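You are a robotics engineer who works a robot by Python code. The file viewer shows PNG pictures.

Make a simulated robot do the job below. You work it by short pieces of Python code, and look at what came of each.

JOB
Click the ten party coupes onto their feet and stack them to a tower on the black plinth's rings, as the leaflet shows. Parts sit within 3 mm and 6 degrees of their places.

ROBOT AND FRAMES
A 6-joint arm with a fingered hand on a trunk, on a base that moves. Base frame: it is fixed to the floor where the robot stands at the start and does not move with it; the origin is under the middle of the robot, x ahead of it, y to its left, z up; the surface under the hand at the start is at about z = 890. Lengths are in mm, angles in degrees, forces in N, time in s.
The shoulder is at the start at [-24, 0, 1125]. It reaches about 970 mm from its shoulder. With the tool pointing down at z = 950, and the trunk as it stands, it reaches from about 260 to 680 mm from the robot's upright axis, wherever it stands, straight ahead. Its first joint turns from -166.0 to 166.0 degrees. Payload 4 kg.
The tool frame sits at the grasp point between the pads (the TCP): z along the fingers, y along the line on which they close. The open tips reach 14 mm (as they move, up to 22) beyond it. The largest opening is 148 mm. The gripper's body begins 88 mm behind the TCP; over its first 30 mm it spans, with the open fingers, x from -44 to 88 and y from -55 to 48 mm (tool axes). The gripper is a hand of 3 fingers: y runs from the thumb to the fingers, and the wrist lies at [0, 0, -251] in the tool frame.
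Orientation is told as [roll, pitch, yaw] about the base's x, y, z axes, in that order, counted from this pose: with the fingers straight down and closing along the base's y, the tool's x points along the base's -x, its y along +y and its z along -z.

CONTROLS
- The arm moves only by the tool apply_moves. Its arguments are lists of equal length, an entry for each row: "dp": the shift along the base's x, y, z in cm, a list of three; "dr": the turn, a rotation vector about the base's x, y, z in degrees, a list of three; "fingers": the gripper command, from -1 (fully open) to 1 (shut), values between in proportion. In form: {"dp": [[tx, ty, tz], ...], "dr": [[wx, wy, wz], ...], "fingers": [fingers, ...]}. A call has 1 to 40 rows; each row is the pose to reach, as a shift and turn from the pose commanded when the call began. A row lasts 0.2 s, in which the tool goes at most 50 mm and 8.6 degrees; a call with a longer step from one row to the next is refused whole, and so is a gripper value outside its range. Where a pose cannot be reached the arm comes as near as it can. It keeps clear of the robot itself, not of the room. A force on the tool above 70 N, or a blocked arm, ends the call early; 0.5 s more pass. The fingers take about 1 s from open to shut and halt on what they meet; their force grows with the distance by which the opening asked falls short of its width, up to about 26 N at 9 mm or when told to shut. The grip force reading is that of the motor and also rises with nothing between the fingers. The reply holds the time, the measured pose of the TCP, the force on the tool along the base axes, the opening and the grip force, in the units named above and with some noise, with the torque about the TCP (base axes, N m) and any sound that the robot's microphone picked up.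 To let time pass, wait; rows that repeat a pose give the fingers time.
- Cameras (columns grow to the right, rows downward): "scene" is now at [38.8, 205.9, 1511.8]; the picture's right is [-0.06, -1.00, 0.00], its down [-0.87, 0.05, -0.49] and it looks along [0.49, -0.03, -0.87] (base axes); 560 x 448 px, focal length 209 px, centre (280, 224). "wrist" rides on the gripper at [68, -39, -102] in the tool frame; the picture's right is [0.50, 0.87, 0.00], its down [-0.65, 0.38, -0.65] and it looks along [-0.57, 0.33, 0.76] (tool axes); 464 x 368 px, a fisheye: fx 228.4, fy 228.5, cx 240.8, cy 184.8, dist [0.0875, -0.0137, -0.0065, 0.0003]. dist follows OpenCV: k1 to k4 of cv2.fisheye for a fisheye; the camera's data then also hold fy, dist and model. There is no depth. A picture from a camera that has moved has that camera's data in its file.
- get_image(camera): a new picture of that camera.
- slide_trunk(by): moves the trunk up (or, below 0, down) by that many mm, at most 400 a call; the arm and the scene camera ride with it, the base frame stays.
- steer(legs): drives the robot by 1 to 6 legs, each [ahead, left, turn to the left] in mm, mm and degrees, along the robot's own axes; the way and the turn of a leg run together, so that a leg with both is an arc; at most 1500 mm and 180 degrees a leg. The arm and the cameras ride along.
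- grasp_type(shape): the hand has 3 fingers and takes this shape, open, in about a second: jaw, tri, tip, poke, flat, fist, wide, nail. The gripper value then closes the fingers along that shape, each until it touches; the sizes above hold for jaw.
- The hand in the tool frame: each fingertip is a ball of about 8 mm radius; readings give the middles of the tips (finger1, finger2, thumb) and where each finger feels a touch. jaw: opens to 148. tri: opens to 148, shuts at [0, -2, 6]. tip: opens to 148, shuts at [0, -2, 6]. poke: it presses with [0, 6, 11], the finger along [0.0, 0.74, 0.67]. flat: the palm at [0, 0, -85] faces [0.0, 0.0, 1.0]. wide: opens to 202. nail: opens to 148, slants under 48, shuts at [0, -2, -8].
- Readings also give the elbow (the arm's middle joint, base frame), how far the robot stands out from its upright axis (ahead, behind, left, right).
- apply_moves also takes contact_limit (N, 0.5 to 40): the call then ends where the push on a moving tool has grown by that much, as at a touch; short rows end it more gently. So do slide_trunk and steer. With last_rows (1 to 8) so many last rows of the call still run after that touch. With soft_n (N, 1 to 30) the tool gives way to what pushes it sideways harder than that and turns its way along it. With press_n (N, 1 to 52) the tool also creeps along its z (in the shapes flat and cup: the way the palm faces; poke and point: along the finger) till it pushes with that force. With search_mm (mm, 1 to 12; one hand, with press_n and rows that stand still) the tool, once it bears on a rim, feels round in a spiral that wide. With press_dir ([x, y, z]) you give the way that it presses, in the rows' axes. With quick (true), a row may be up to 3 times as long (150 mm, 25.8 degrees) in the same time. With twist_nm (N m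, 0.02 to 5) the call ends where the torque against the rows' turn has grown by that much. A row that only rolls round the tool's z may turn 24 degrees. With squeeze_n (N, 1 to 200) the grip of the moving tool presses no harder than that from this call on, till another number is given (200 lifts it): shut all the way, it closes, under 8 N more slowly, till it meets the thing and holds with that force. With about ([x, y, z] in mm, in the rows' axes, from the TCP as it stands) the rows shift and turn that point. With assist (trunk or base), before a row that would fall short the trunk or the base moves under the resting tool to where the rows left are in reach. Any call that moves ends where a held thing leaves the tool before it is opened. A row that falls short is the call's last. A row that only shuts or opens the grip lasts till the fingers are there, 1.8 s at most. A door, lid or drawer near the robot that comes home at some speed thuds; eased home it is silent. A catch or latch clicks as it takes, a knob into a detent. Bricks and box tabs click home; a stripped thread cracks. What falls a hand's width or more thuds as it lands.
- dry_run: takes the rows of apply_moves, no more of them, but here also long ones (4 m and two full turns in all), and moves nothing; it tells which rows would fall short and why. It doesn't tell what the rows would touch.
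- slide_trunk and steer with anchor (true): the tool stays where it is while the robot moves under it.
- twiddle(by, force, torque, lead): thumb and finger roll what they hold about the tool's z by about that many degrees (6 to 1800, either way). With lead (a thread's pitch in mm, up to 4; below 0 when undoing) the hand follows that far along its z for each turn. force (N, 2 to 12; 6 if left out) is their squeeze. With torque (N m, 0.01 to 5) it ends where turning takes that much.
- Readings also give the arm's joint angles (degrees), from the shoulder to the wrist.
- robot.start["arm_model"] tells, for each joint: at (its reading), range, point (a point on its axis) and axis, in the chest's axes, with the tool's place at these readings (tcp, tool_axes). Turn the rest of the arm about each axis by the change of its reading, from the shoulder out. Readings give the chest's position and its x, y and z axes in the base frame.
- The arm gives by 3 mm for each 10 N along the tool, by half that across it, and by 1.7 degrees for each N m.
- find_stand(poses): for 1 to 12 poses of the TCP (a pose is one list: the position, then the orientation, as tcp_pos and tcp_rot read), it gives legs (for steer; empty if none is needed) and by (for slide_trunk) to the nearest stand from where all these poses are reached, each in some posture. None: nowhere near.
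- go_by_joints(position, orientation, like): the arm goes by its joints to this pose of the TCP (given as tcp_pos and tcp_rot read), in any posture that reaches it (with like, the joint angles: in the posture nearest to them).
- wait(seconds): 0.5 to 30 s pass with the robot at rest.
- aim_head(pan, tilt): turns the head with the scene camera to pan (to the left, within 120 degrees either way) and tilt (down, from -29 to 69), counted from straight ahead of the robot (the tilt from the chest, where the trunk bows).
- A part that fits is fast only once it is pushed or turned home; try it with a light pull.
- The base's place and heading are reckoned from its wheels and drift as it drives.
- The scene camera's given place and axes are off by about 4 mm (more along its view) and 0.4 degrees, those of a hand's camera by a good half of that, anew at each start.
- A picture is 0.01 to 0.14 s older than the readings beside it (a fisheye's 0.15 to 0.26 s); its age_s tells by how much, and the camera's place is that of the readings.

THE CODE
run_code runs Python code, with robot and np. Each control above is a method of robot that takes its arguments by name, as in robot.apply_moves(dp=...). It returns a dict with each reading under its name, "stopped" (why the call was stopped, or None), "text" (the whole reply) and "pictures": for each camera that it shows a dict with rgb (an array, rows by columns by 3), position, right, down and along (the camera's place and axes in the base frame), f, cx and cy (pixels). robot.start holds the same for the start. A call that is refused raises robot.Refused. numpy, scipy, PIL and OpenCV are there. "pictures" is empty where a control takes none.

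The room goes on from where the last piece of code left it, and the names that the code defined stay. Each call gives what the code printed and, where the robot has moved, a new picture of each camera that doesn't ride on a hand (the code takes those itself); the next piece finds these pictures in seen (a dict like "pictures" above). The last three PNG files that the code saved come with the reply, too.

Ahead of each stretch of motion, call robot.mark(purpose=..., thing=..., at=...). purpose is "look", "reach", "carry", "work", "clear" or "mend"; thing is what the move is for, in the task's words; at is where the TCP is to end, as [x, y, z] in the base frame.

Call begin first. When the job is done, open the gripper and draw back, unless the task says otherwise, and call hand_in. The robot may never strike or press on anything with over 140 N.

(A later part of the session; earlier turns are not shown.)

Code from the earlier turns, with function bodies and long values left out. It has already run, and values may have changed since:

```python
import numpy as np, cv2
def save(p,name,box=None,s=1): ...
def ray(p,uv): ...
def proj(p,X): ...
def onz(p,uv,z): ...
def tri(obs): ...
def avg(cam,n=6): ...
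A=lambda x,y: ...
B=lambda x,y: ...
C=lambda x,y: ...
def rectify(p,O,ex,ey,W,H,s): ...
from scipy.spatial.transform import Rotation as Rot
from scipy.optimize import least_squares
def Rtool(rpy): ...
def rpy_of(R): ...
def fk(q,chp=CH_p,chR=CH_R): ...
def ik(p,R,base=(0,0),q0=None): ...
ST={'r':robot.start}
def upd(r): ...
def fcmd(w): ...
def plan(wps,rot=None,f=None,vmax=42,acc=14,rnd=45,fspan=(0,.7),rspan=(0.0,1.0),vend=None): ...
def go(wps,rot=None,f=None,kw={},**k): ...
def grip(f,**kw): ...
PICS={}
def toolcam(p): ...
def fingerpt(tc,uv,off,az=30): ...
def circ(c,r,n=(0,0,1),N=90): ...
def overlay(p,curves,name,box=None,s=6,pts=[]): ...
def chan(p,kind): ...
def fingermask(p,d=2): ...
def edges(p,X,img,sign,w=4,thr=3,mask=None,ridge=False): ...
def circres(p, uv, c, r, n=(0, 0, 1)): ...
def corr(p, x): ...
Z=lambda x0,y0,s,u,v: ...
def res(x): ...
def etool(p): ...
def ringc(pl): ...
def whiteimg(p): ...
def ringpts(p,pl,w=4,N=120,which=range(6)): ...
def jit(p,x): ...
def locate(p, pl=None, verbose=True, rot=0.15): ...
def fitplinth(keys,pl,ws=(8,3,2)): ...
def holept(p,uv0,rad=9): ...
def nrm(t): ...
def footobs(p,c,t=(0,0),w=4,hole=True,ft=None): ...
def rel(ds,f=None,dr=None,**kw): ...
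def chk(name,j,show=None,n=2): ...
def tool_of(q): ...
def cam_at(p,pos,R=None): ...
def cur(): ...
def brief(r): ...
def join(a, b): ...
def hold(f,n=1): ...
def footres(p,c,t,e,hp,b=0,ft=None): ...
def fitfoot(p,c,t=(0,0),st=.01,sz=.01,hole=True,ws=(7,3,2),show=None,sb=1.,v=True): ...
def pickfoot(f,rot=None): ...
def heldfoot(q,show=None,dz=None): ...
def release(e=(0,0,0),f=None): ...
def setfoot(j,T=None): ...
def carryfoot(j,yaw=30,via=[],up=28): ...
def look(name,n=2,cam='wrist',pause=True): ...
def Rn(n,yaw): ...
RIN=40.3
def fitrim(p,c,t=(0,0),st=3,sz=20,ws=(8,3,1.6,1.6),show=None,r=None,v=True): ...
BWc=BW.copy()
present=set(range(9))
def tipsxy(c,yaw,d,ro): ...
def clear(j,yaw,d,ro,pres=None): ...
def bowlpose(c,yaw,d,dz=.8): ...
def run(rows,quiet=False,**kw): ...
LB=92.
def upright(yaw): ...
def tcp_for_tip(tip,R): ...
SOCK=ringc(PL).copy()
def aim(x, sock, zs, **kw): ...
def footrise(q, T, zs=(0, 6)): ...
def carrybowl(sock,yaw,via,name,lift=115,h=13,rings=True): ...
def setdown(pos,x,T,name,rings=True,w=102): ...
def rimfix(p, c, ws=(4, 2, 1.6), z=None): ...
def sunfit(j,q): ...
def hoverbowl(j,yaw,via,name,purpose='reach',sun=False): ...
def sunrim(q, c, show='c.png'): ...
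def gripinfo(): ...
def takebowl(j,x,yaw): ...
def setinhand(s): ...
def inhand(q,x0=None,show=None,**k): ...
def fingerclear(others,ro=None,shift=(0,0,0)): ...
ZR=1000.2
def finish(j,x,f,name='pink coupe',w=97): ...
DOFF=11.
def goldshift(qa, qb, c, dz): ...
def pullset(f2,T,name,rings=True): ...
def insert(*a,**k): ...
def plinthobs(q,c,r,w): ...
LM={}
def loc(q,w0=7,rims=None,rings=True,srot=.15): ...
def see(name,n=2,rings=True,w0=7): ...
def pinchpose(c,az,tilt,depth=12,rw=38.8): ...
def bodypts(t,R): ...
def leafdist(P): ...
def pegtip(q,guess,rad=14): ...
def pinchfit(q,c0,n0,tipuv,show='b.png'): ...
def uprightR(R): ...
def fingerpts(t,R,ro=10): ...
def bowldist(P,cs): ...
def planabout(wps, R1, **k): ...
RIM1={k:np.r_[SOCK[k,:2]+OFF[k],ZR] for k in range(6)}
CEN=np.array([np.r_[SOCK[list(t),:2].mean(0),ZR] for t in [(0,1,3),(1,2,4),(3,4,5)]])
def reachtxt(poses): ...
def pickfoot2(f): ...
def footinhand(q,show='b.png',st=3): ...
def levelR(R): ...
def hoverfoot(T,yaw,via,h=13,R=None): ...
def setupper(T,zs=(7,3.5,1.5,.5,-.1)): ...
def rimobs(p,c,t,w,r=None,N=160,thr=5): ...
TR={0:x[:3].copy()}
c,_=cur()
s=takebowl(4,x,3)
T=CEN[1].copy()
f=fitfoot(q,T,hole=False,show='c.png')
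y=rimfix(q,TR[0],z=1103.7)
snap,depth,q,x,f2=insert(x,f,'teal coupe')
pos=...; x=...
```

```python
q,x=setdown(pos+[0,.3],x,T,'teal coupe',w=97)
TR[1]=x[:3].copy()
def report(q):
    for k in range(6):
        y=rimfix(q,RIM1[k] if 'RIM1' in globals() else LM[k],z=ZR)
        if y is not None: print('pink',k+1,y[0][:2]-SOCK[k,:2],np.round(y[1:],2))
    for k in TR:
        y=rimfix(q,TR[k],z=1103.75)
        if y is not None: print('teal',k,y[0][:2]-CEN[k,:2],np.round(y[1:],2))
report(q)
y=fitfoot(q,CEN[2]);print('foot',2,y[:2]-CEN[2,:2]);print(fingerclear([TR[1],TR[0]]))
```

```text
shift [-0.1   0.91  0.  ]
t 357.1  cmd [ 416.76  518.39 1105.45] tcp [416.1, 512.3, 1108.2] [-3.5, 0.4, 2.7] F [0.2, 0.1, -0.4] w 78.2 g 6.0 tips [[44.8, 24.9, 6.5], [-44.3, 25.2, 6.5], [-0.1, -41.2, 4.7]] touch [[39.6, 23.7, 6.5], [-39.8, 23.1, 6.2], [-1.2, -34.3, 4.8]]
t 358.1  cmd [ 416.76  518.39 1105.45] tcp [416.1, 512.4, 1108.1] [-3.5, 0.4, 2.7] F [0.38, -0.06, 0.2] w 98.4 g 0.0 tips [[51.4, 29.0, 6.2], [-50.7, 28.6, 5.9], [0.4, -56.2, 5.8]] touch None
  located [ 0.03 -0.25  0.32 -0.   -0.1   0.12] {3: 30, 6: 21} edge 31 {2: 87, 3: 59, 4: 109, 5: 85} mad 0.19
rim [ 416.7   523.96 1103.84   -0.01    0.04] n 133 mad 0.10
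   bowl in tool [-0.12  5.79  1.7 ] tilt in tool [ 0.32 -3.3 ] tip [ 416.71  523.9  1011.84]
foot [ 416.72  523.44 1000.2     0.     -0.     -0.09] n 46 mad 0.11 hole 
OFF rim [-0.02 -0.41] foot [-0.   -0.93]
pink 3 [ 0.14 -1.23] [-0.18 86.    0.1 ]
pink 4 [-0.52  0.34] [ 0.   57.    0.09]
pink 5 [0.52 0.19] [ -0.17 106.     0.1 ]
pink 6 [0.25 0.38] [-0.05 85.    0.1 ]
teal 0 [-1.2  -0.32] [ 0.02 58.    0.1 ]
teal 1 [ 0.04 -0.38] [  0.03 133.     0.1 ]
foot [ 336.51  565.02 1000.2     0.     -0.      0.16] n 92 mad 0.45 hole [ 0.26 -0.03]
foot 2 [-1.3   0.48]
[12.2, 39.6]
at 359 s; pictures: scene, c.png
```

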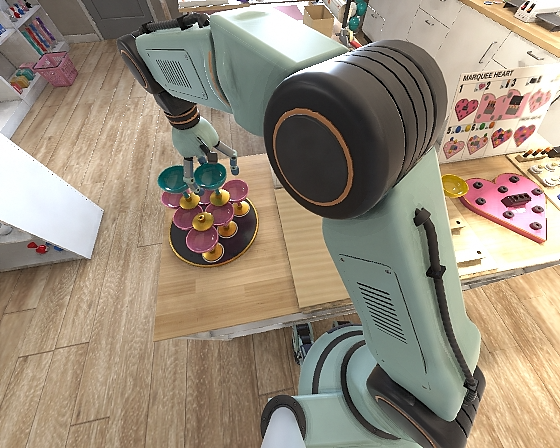

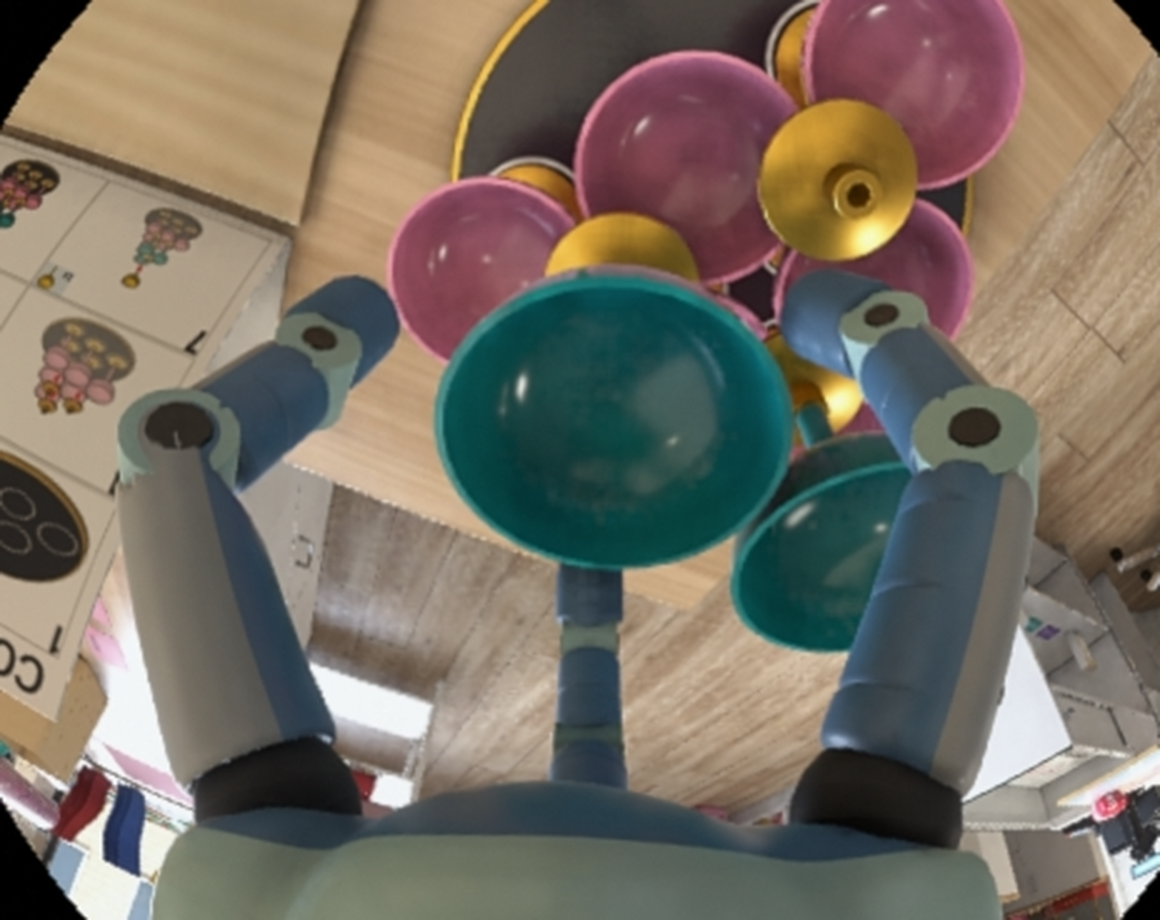

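```python
c,_=cur()
x=hoverbowl(6,-45,[c+[0,0,55],np.array([365,330,1150.]),np.array([260,70,1085.])],'teal bowl')
```

```text
t 362.9  cmd [ 187.64  -39.74 1018.2 ] tcp [186.4, -45.1, 1018.8] [-0.1, 0.2, -45.0] F [-0.1, 0.0, -0.2] w 105.5 g 0.0 tips [[52.4, 30.3, 5.8], [-53.3, 31.4, 6.4], [0.0, -60.4, 6.4]] touch None
rim [193.45 -32.52 990.35   0.18   0.02] n 128 mad 0.10
expected [195.42 -31.96 990.4 ]
at 363 s; pictures: scene, b.png, a.png
```

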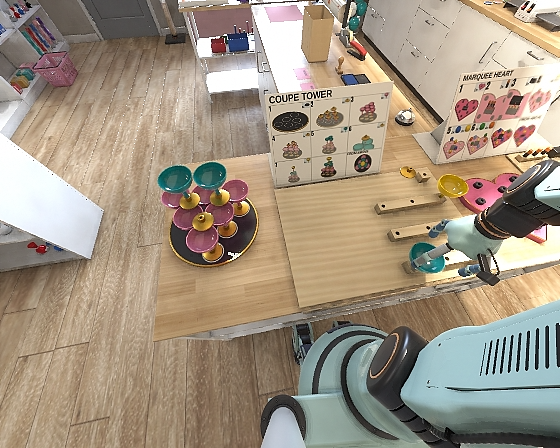

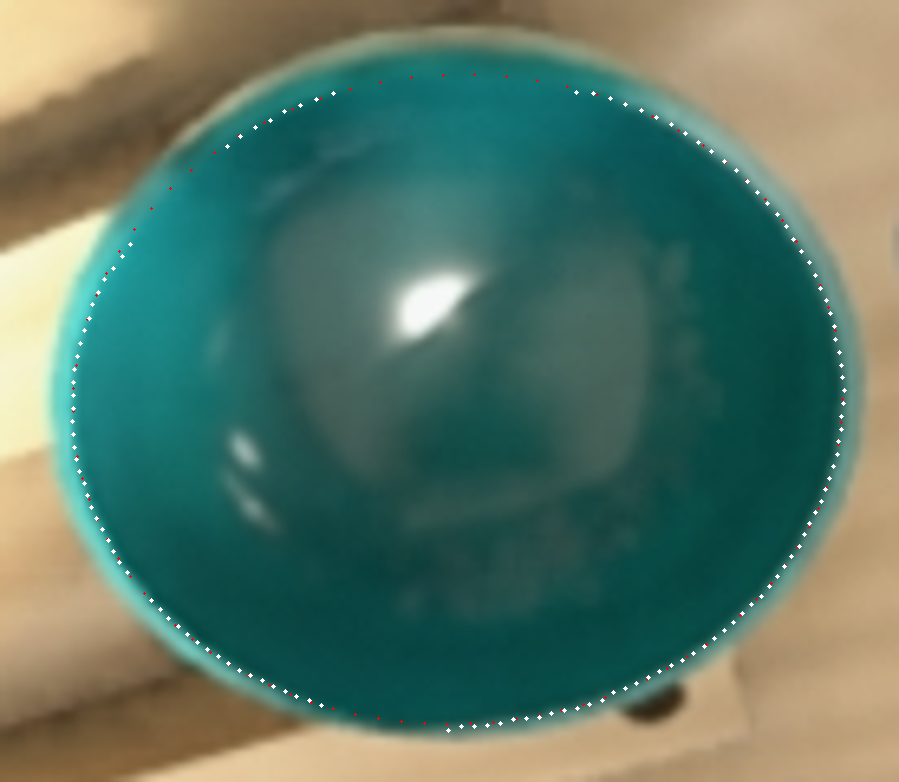

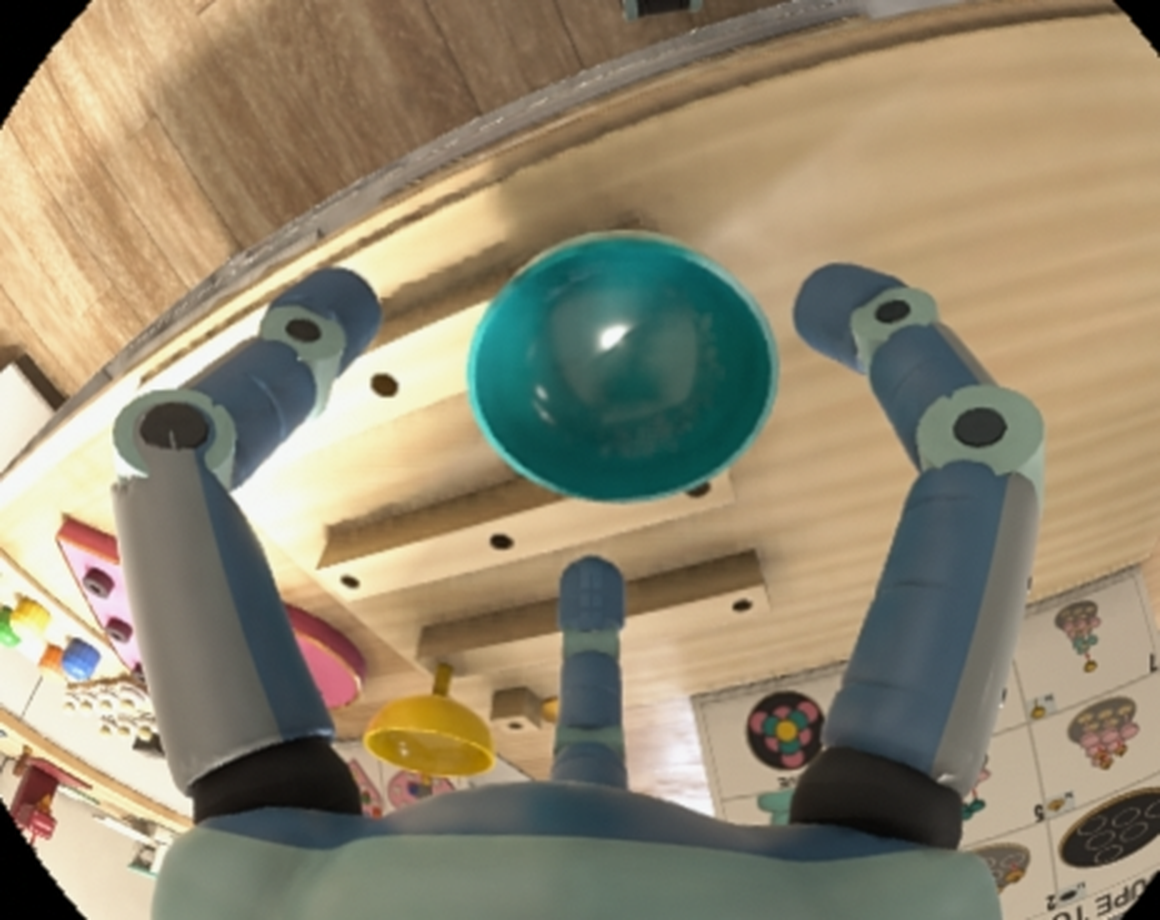

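```python
s=takebowl(6,x,-45);setinhand(s);print(s)
T=CEN[2].copy()
TR[0]=np.array([410.95,612.55,1103.75]);TR[1]=np.array([416.72,523.97,1103.8])
q,x=carrybowl(T+[0,0,21]+[-1,.2,0],-87,[np.array([290,150,1140.]),np.array([320,440,1160.])],'teal bowl',lift=118)
f=fitfoot(q,T,hole=False,show='c.png');print('off',f[:2]-T[:2]);brief(ST['r'])
report(q);print(fingerclear([TR[0],TR[1]]),fingerclear([TR[0],TR[1]],56))
```

```text
t 364.5  cmd [185.67 -40.3  991.15] tcp [185.6, -47.1, 992.9] [-0.1, 0.1, -45.0] F [-0.5, -0.7, 0.5] w 105.5 g 0.2 tips [[52.4, 30.3, 5.8], [-53.3, 31.4, 6.4], [0.0, -60.4, 6.4]] touch None
t 367.1  cmd [185.67 -40.3  991.15] tcp [185.9, -46.6, 993.0] [-0.1, 0.2, -45.0] F [0.95, 0.59, 0.14] w 79.0 g 11.7 tips [[43.9, 21.0, 6.1], [-45.9, 22.7, 6.3], [-0.1, -43.8, 5.3]] touch [[39.2, 18.7, 6.3], [-39.8, 21.9, 5.0], [0.8, -37.0, 5.4]]
tips circle [-1.33  4.37 48.19] ok True
[-1.33  4.37 48.19]
t 368.2 STOP stopped in row 4: the held thing left the tool; the commanded pose is  cmd [ 185.67  -40.3  1012.05] tcp [186.2, -47.6, 1013.9] [-0.1, 0.2, -45.0] F [0.1, -0.9, 0.7] w 47.1 g 10.7 tips [[17.4, 9.8, 1.3], [-18.0, 10.1, 1.0], [-0.4, -26.9, 3.4]] touch None
  no landmarks
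rim [ 184.46  -35.3  1017.86   -7.55   -0.3 ] n 19 mad 0.29
   bowl in tool [ 4.39  2.68 -5.81] tilt in tool [ 5.11 -5.53] tip [196.55 -34.82 926.66]
Traceback (most recent call last):
  File "code100", line 5, in <module>
    f=fitfoot(q,T,hole=False,show='c.png');print('off',f[:2]-T[:2]);brief(ST['r'])
  File "code19", line 14, in fitfoot
    s=least_squares(lambda x:np.r_[footres(p,x[:3],x[3:5],e,hp,x[5]),(x[3:5]-t0)/st,(x[2]-z0)/sz,x[5]/sb],x,loss='soft_l1');x=s.x
  File "code19", line 14, in <lambda>
    s=least_squares(lambda x:np.r_[footres(p,x[:3],x[3:5],e,hp,x[5]),(x[3:5]-t0)/st,(x[2]-z0)/sz,x[5]/sb],x,loss='soft_l1');x=s.x
                                   ~~~~~~~^^^^^^^^^^^^^^^^^^^^^^^^^^
  File "code19", line 9, in footres
    return np.concatenate(o)
           ~~~~~~~~~~~~~~^^^
ValueError: need at least one array to concatenate
at 370 s; pictures: scene, b.png, a.png
```

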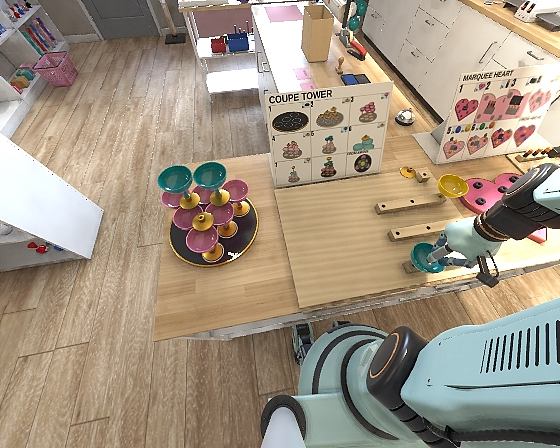

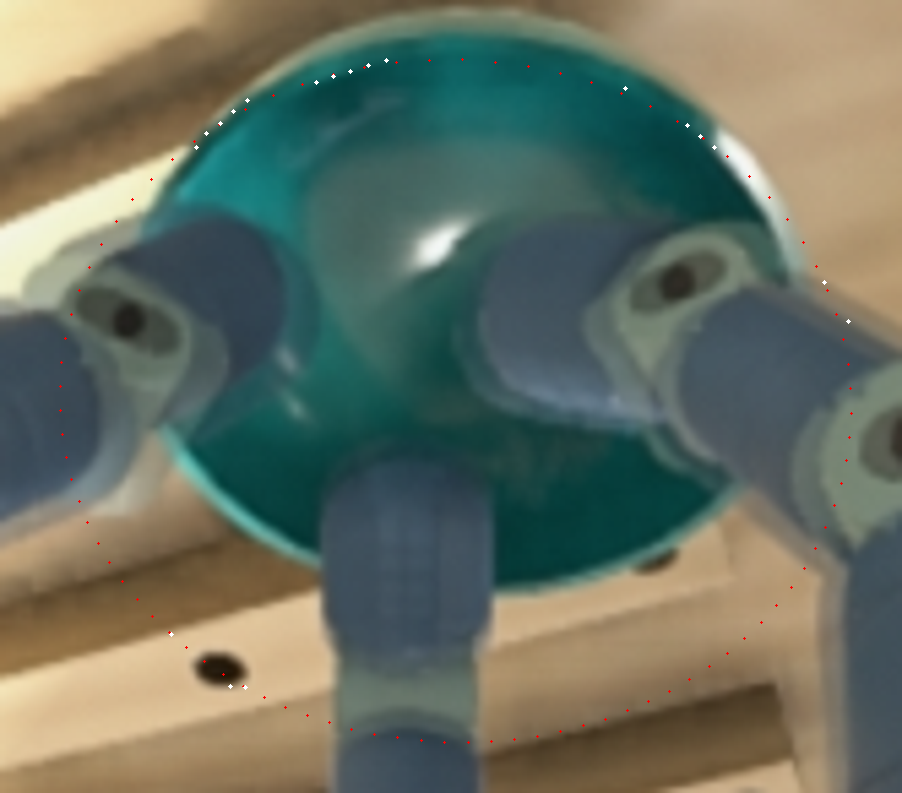

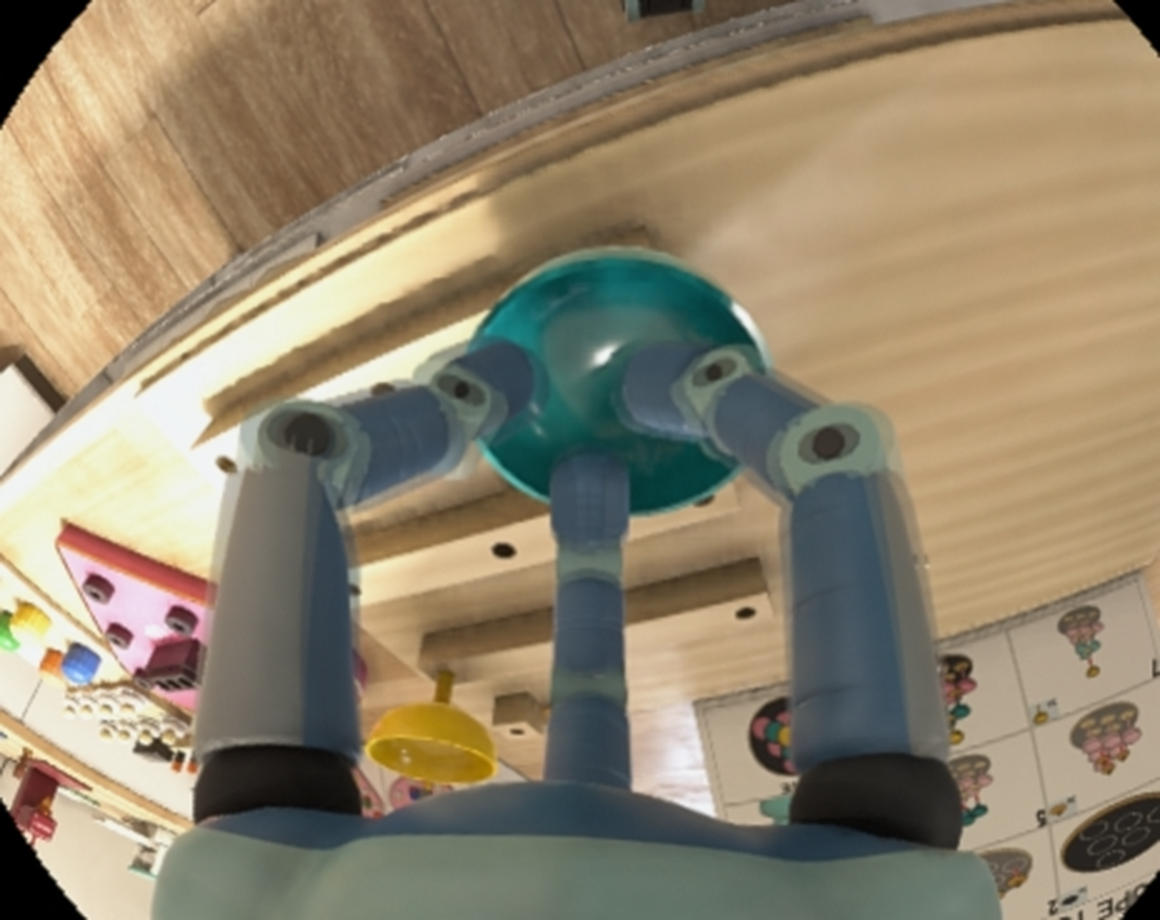

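```python
present.add(6)
robot.mark(purpose='mend',thing='teal bowl',at=[185.7,-40.3,991])
r=run(hold(fcmd(107)),squeeze_n=11)
q=see('b6r',rings=False)
x=fitrim(q,np.array([193.45,-32.5,990.35]),show='b.png',sz=2);save(q,'a.png',None,2.5)
print(ST['r']['text'])
```

```text
t 370.7  cmd [ 185.67  -40.3  1012.05] tcp [184.6, -47.0, 1013.8] [-0.1, 0.1, -45.0] F [-0.26, -0.08, -0.08] w 103.9 g 0.0 tips [[52.7, 31.3, 5.9], [-52.3, 30.3, 6.3], [0.1, -61.7, 6.5]] touch None
rim [193.55 -35.39 988.77   0.47  -2.85] n 108 mad 0.09
time_s: 371.2
tcp_pos: [184.6, -47.0, 1013.8]
tcp_rot: [-0.1, 0.1, -45.0]
contact_force: [1.2, -0.1, 1.0]
mean force: [0.33, 0.07, -0.25]
wrist_torque: [0.0, 0.01, 0.02]
grip_width: 104.0
gripper_force: 0.0
shape: jaw
fingertips: [[52.7, 31.3, 5.9], [-52.3, 30.3, 6.3], [0.1, -61.7, 6.5]]
joint angles: [43.8, -4.1, 0.0, 137.0, 7.6, 42.0, -94.4]
elbow: [15.2, 147.5, 1497.2]
trunk travel left (down, up): [-275.0, 42.0]
robot x, y, heading: [-21.6, 153.9, -0.2]
stands out: [286.0, 278.0, 338.0, 266.0]
chest position: [-73.1, 155.9, 1128.5]
chest axes: [[0.9912, -0.0038, -0.1322], [0.0038, 1.0, 0.0], [0.1322, -0.0005, 0.9912]]
head pan, tilt: [-3.6, 60.6]
at 371 s; pictures: scene, b.png, a.png
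```

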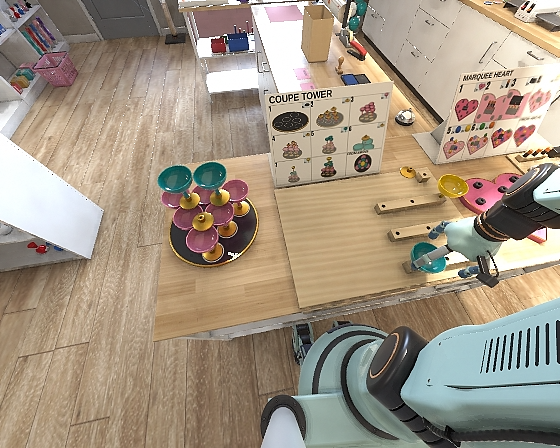

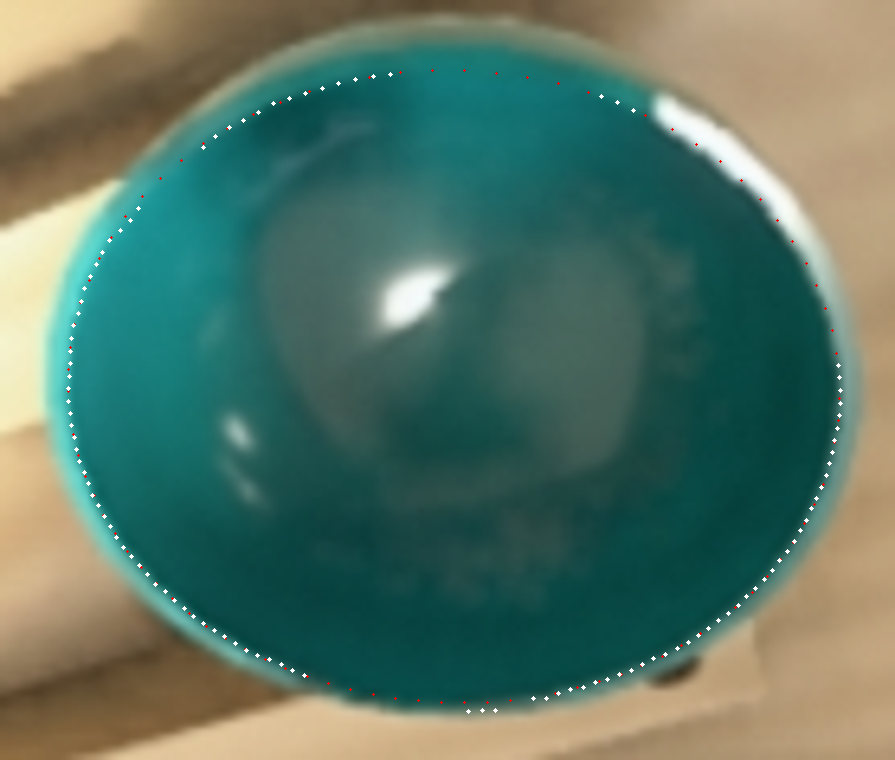

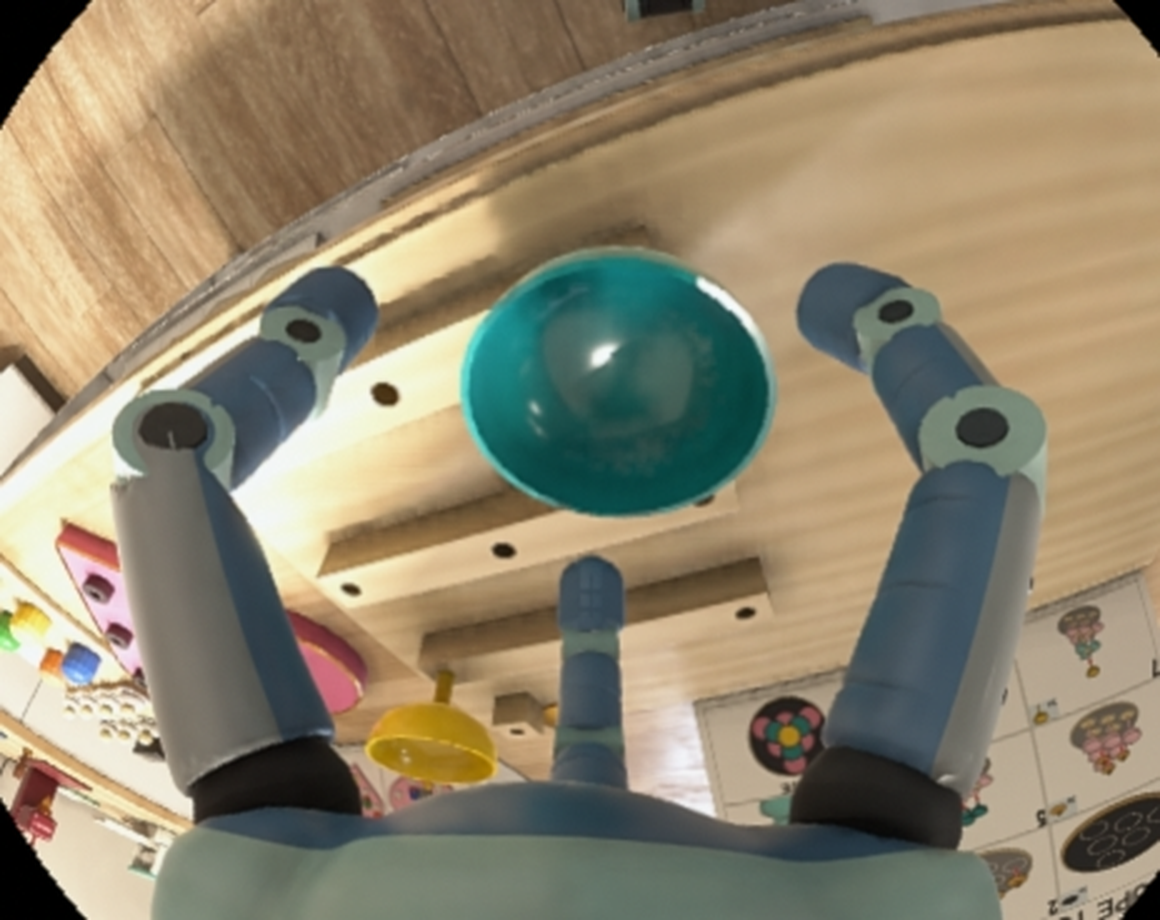

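```python
def outerobs(p,c,t,w,r=42.0,N=160):
    I=p['rgb'].astype(float);img=(I[...,0]-(I[...,1]+I[...,2])/2*.6)
    X=circ(np.array(c,float),r,nrm(t),N);v=p['position'][:2]-c[:2];v/=np.linalg.norm(v)
    e,ids=edges(p,X,img,1,w=w,thr=8)
    k=((X[ids,:2]-c[:2])@v)<r*.1
    wh=cv2.dilate((I.min(2)>200).astype(np.uint8),np.ones((3,3),np.uint8))>0
    k&=~wh[e[:,1].round().astype(int),e[:,0].round().astype(int)]
    return e[k]
for nm,c0 in [('b0h',[403.2,-7.6,988.7]),('b4h',[311,-125,990.4]),('b6h',[193.45,-32.5,990.35]),('b6r',[193.55,-35.4,988.8])]:
    p=PICS[nm+'_q'];x=fitrim(p,np.array(c0,float),sz=20,st=10)
    e=outerobs(p,x[:3],x[3:],3);ei=rimobs(p,x[:3],x[3:],1.6)
    res=circres(p,e,x[:3],42.,nrm(x[3:]));print(nm,len(e),np.round([np.mean(a) for a in np.array_split(res,6)],2))
    s=least_squares(lambda y:np.r_[circres(p,e,y[:3],y[5],nrm(y[3:5]))/.25,circres(p,ei,y[:3],RIN,nrm(y[3:5]))/.25],np.r_[x,42],loss='cauchy');print('   joint',s.x)
    # rack holes
p=PICS['b6r_q'];pa=PICS['b6h_q']
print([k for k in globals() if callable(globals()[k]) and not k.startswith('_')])
```

```text
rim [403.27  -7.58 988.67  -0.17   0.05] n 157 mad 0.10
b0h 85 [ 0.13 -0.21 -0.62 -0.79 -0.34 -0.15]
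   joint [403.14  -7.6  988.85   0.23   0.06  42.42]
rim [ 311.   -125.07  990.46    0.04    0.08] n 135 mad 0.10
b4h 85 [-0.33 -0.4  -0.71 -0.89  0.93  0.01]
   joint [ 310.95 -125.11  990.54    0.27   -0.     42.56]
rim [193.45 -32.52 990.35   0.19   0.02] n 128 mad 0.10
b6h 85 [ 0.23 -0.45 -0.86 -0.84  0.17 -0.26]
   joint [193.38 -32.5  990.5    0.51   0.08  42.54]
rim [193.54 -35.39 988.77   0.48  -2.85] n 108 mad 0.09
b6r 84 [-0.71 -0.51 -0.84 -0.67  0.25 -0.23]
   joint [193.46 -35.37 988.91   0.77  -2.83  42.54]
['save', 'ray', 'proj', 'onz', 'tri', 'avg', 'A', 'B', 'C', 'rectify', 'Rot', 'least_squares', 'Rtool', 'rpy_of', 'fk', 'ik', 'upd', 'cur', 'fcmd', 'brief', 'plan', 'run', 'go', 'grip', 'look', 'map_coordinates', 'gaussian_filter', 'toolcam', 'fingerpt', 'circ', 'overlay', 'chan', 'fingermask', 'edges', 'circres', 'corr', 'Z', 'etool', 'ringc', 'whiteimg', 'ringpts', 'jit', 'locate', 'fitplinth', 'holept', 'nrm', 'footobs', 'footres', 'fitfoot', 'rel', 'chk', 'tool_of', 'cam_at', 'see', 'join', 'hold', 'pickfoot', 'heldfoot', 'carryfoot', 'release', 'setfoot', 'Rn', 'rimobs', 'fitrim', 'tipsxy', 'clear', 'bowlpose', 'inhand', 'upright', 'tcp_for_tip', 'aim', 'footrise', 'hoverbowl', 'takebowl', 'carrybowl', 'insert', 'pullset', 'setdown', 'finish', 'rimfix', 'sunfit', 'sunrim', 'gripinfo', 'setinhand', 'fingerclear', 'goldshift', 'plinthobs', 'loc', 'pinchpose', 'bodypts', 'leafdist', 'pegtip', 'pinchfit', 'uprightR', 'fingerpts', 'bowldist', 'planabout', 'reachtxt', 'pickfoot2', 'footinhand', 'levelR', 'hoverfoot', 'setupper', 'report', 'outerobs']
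at 371 s; pictures: none, as the robot has not moved
```

```python
def takebowl2(j,x,yaw,d=9,dz=-.7):
    t=bowlpose(x,yaw,d,dz);c,R=cur();rows=plan([t+[0,0,12],t],[0,0,yaw],None,vmax=15,acc=9,rnd=6)
    r=run(rows)
    if r.get('touch'): raise Exception('touched')
    ws=[100,94,88,82,76,70,64]
    r=rel([[0,0,0]]*(len(ws)+1),f=[fcmd(w) for w in ws]+[1.],squeeze_n=11)
    ok,s=gripinfo()
    if not ok: raise Exception('grip')
    present.discard(j);return s
xb=x.copy();axis=(x[:3]-92*nrm(x[3:]))[:2];print('axis',axis)
xt=x.copy();xt[:2]=x[:2]+.25*(axis-x[:2])
robot.mark(purpose='mend',thing='teal bowl',at=bowlpose(xt,-45,9,-.7).tolist())
s=takebowl2(6,xt,-45,9,-.7)
c,R=cur();ST['bo']=np.array([s[0],s[1],1.5]);rc=c+R@ST['bo'];n=np.r_[rc[:2]-axis,92];n/=np.linalg.norm(n);ST['bn']=R.T@n
print('rim centre',rc,'lean',rc[:2]-axis)
q=see('b6g',rings=False);x=inhand(q,show='b.png');print(ST['r']['mean force'])
```

```text
axis [192.77 -30.82]
t 372.5  cmd [186.99 -40.61 988.07] tcp [187.2, -46.7, 990.6] [-0.1, 0.1, -45.0] F [0.9, -0.3, 0.3] w 104.0 g 0.1 tips [[52.7, 31.3, 5.9], [-52.3, 30.3, 6.3], [0.4, -62.9, 5.8]] touch None
t 375.0  cmd [186.99 -40.61 988.07] tcp [187.5, -46.2, 990.8] [-0.1, 0.1, -45.0] F [0.71, 1.32, -0.08] w 77.3 g 10.5 tips [[44.9, 23.8, 6.5], [-42.9, 24.3, 5.3], [-0.5, -42.1, 4.6]] touch [[40.5, 20.8, 5.6], [-39.1, 21.8, 6.2], [-0.3, -36.8, 5.1]]
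tips circle [ 0.89  5.53 47.65] ok True
rim centre [190.26 -36.07 986.57] lean [-2.51 -5.25]
rim [189.34 -37.2  988.88  -2.73  -3.84] n 119 mad 0.10
   bowl in tool [ 0.75  4.07 -0.82] tilt in tool [-0.79 -4.63] tip [193.71 -31.05 897.19]
[0.7, 2.18, -0.01]
at 376 s; pictures: scene, b.png
```

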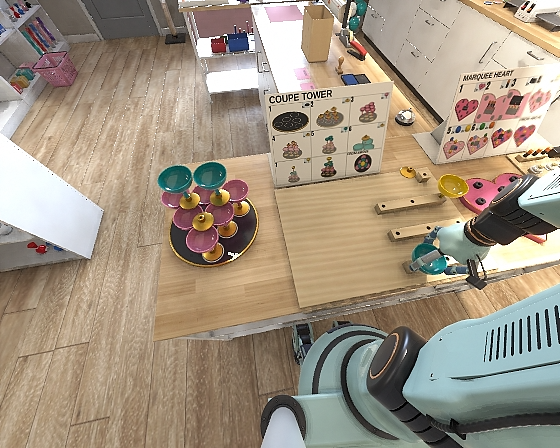

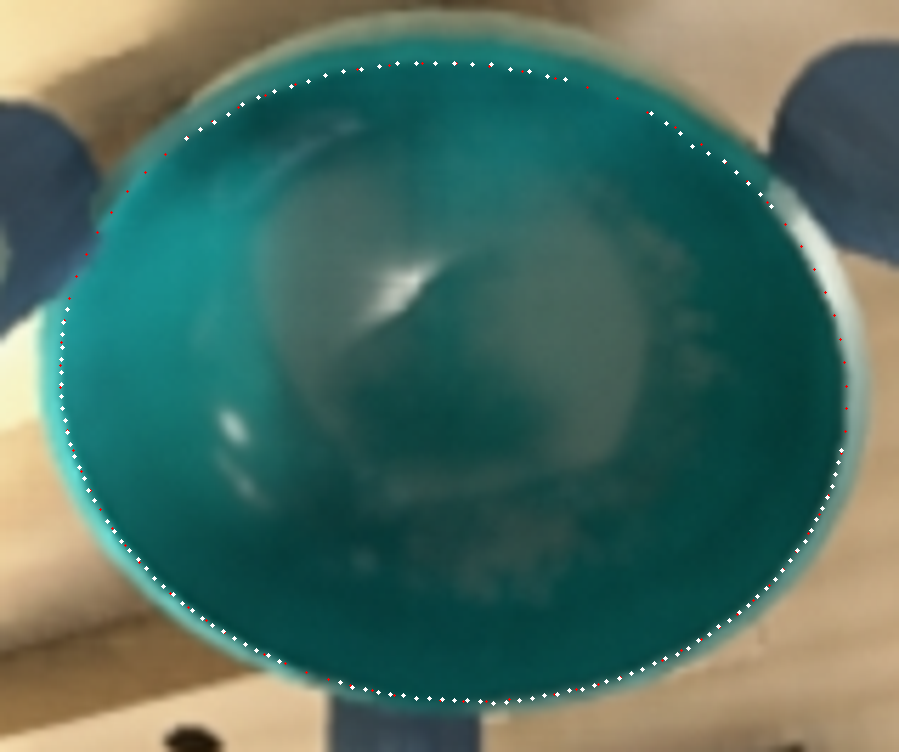

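```python
c,R=cur();R2=upright(-45);tip=x[:3]-LB*nrm(x[3:]);tip[:2]=(tip[:2]+axis)/2
t=tcp_for_tip(tip,R2);rv=np.degrees(Rot.from_matrix(R2@R.T).as_rotvec());d=t-c;print(d,rv)
robot.mark(purpose='mend',thing='teal bowl',at=(t+[0,0,40]).tolist())
r=rel([d*.5,d*.9+[0,0,1],d+[0,0,5],d+[0,0,13],d+[0,0,25],d+[0,0,40]],dr=[rv*.5,rv*.9,rv,rv,rv,rv],squeeze_n=11)
if r['stopped'] or not r.get('touch'): raise Exception('slipped')
T=CEN[2].copy()
q,x=carrybowl(T+[0,0,21]+[-1,.2,0],-87,[np.array([290,150,1140.]),np.array([320,440,1160.])],'teal bowl',lift=70)
f=fitfoot(q,T,hole=False,show='c.png');print('off',f[:2]-T[:2]);brief(ST['r'])
report(q);print(fingerclear([TR[0],TR[1]]),fingerclear([TR[0],TR[1]],56))
```

```text
[3.87 6.22 0.65] [-3.83  2.72 -0.  ]
t 377.1  cmd [ 190.86  -34.39 1028.72] tcp [190.7, -40.9, 1031.7] [-4.9, -0.7, -45.0] F [-0.2, 0.0, -0.9] w 77.3 g 11.0 tips [[43.6, 23.8, 5.9], [-42.9, 24.3, 5.3], [0.5, -43.6, 4.9]] touch [[39.7, 20.7, 6.7], [-38.9, 21.9, 6.8], [-0.3, -36.9, 4.8]]
t 382.1  cmd [ 332.73  563.77 1125.73] tcp [332.0, 558.3, 1128.0] [-5.1, -0.6, -87.0] F [0.1, 0.7, -0.1] w 76.6 g 10.8 tips [[43.6, 23.8, 5.9], [-42.9, 24.3, 5.3], [0.4, -42.8, 5.6]] touch [[38.4, 21.1, 6.2], [-38.9, 21.9, 6.2], [-0.2, -37.3, 4.7]]
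  located [ 0.89 -0.15  0.67 -0.29  0.01 -0.13] {1: 28, 6: 17} edge 42 {0: 90, 3: 90, 4: 27, 5: 111} mad 0.14
rim [ 337.45  563.53 1127.1     0.25    0.18] n 107 mad 0.09
   bowl in tool [ 0.29  4.   -0.66] tilt in tool [-0.62 -4.37] tip [ 337.05  563.24 1035.1 ]
foot [ 336.13  564.4  1000.2     0.      0.      0.02] n 57 mad 0.19 hole 
off [-1.67 -0.14]
t 382.6  cmd [ 333.44  563.02 1126.77] tcp [331.8, 558.4, 1128.0] [-5.1, -0.6, -87.0] F [0.18, -0.16, -0.04] w 76.6 g 10.9 tips [[43.6, 23.8, 5.9], [-42.9, 24.3, 5.3], [0.4, -42.8, 5.6]] touch [[38.7, 21.4, 6.4], [-39.1, 21.4, 6.4], [-0.6, -37.5, 4.8]]
pink 1 [0.45 0.58] [-0.03 91.    0.09]
pink 4 [-0.51  0.35] [-0.27 87.    0.1 ]
pink 6 [0.18 0.56] [ -0.14 112.     0.1 ]
teal 0 [-0.9  -0.16] [ -0.01 103.     0.11]
teal 1 [ 0.24 -0.41] [ 0.  55.   0.1]
[14.8, 15.3] [10.7, 11.9]
at 383 s; pictures: scene, b.png, a.png, c.png
```

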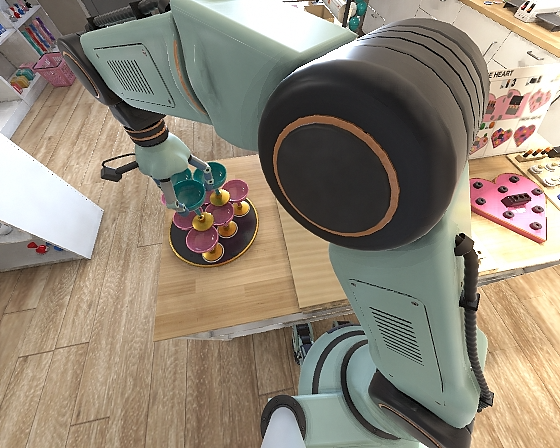

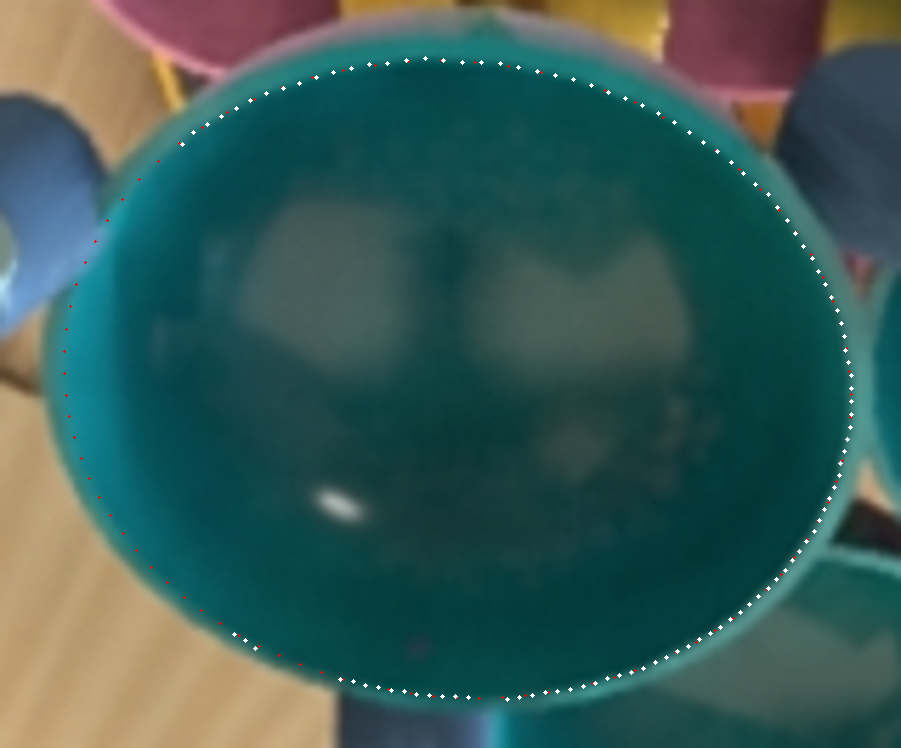

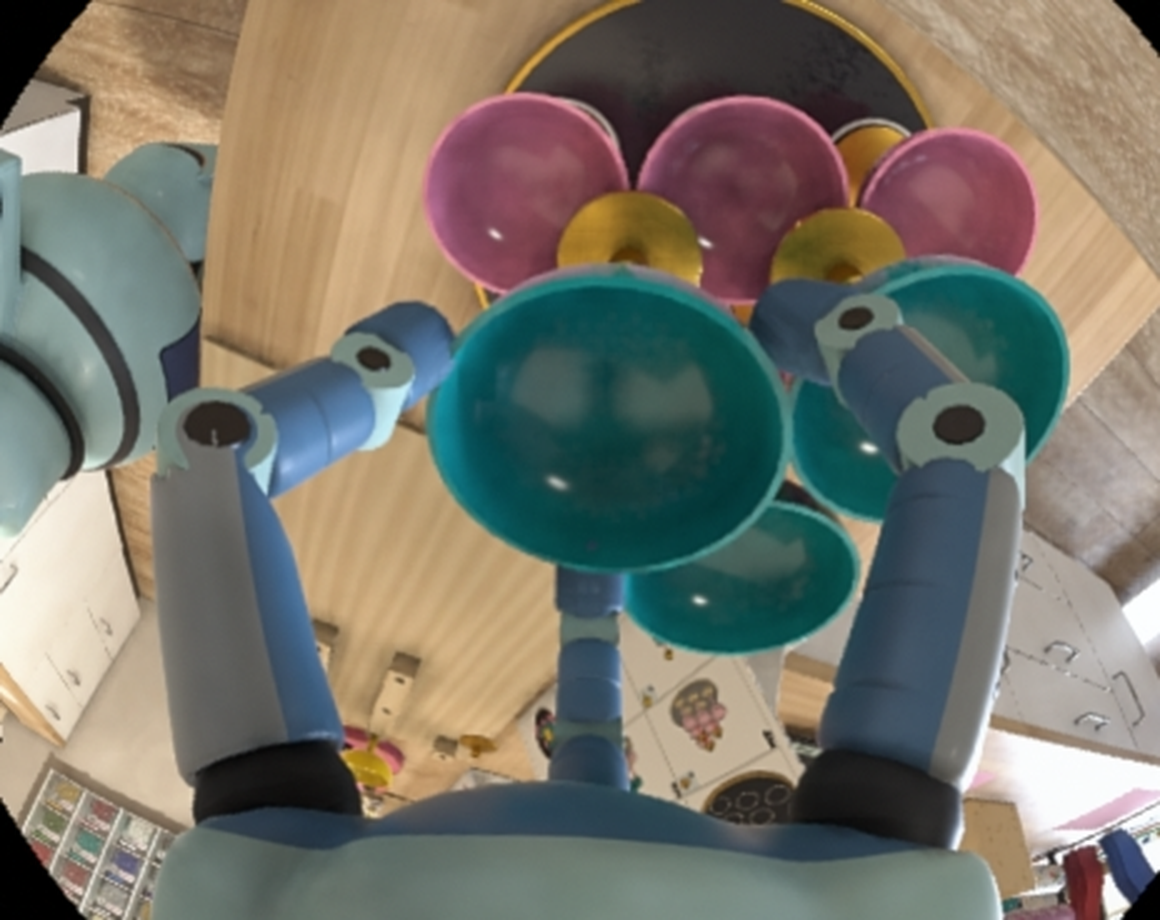

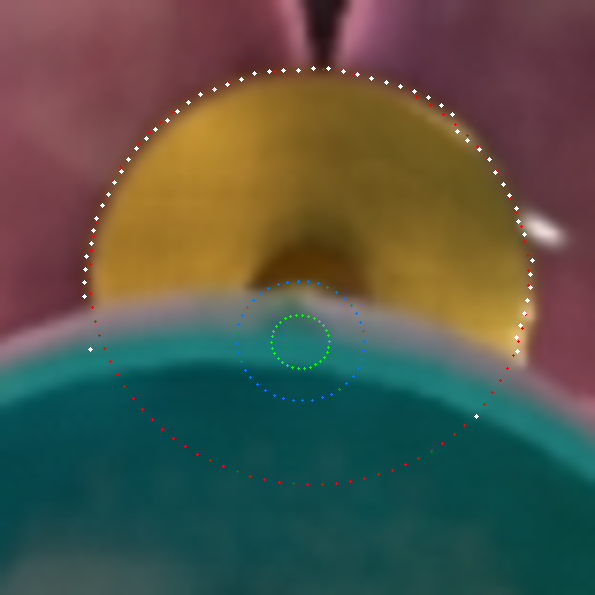

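```python
f[:2]=[336.3,564.5]
snap,depth,q,x,f2=insert(x,f,'teal coupe')
print('foot off',f2[:2]-T[:2],'rim off',x[:2]-T[:2])
if snap and depth>7.5:
    came,pos,x=pullset(f2,T,'teal coupe');print(pos-T[:2],(x[:3]-104*nrm(x[3:]))[:2]-T[:2])
    report(PICS['A3_q']);print(fingerclear([TR[0],TR[1]]),fingerclear([TR[0],TR[1]],53))
```

```text
t 385.2 STOP stopped in row 9: the force on the tool changed by as much as was aske cmd [ 332.29  563.99 1103.47] tcp [331.1, 557.7, 1104.7] [-4.4, -0.7, -86.9] F [0.2, 0.1, 0.3] w 76.5 g 10.8 tips [[43.6, 23.8, 5.9], [-43.8, 25.2, 6.7], [0.4, -42.8, 5.6]] touch [[39.1, 21.0, 5.9], [-39.0, 21.3, 6.0], [-0.4, -36.8, 4.6]]
   !! heard: snap
  located [ 0.65  0.26 -0.28 -0.19 -0.02 -0.18] {1: 30, 6: 29} edge 41 {0: 99, 2: 20, 3: 78, 5: 109} mad 0.10
rim [ 336.83  564.35 1103.83   -0.09    0.15] n 111 mad 0.09
   bowl in tool [ 0.33  4.06 -0.7 ] tilt in tool [-0.47 -4.45] tip [ 336.97  564.12 1011.83]
foot [ 336.96  563.76 1000.2     0.      0.      0.09] n 45 mad 0.10 hole 
snap True depth 9.4
foot off [-0.84 -0.78] rim off [-0.97 -0.19]
t 386.4  cmd [ 332.75  563.8  1108.44] tcp [331.1, 557.3, 1111.0] [-4.4, -0.7, -86.9] F [0.6, 0.5, -0.1] w 76.5 g 11.4 tips [[43.6, 23.8, 5.9], [-43.8, 25.2, 6.7], [0.4, -42.8, 5.6]] touch [[38.9, 21.1, 5.3], [-38.1, 21.7, 6.3], [-0.5, -36.6, 4.8]]
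  located [ 0.27  0.46  0.22 -0.22  0.06  0.03] {1: 30, 4: 8, 6: 28} edge 43 {0: 98, 2: 18, 3: 80, 5: 111} mad 0.11
rim [ 337.08  564.38 1109.19   -0.22    0.21] n 113 mad 0.09
   bowl in tool [ 0.29  4.12 -0.61] tilt in tool [-0.39 -4.58] tip [ 337.43  564.04 1017.19]
edge moved -0.06 px; left behind would be 1.34
came along True
[-0.6  -0.75] [-0.34 -0.54]
pink 1 [0.42 0.57] [-0.02 96.    0.1 ]
pink 4 [-0.53  0.44] [-0.32 76.    0.09]
pink 6 [0.17 0.53] [ -0.14 111.     0.1 ]
teal 0 [-0.81 -0.18] [ -0.04 113.     0.1 ]
teal 1 [ 0.48 -0.28] [-0.13 82.    0.11]
[15.2, 14.9] [12.5, 13.6]
at 387 s; pictures: scene, a.png, b.png
```

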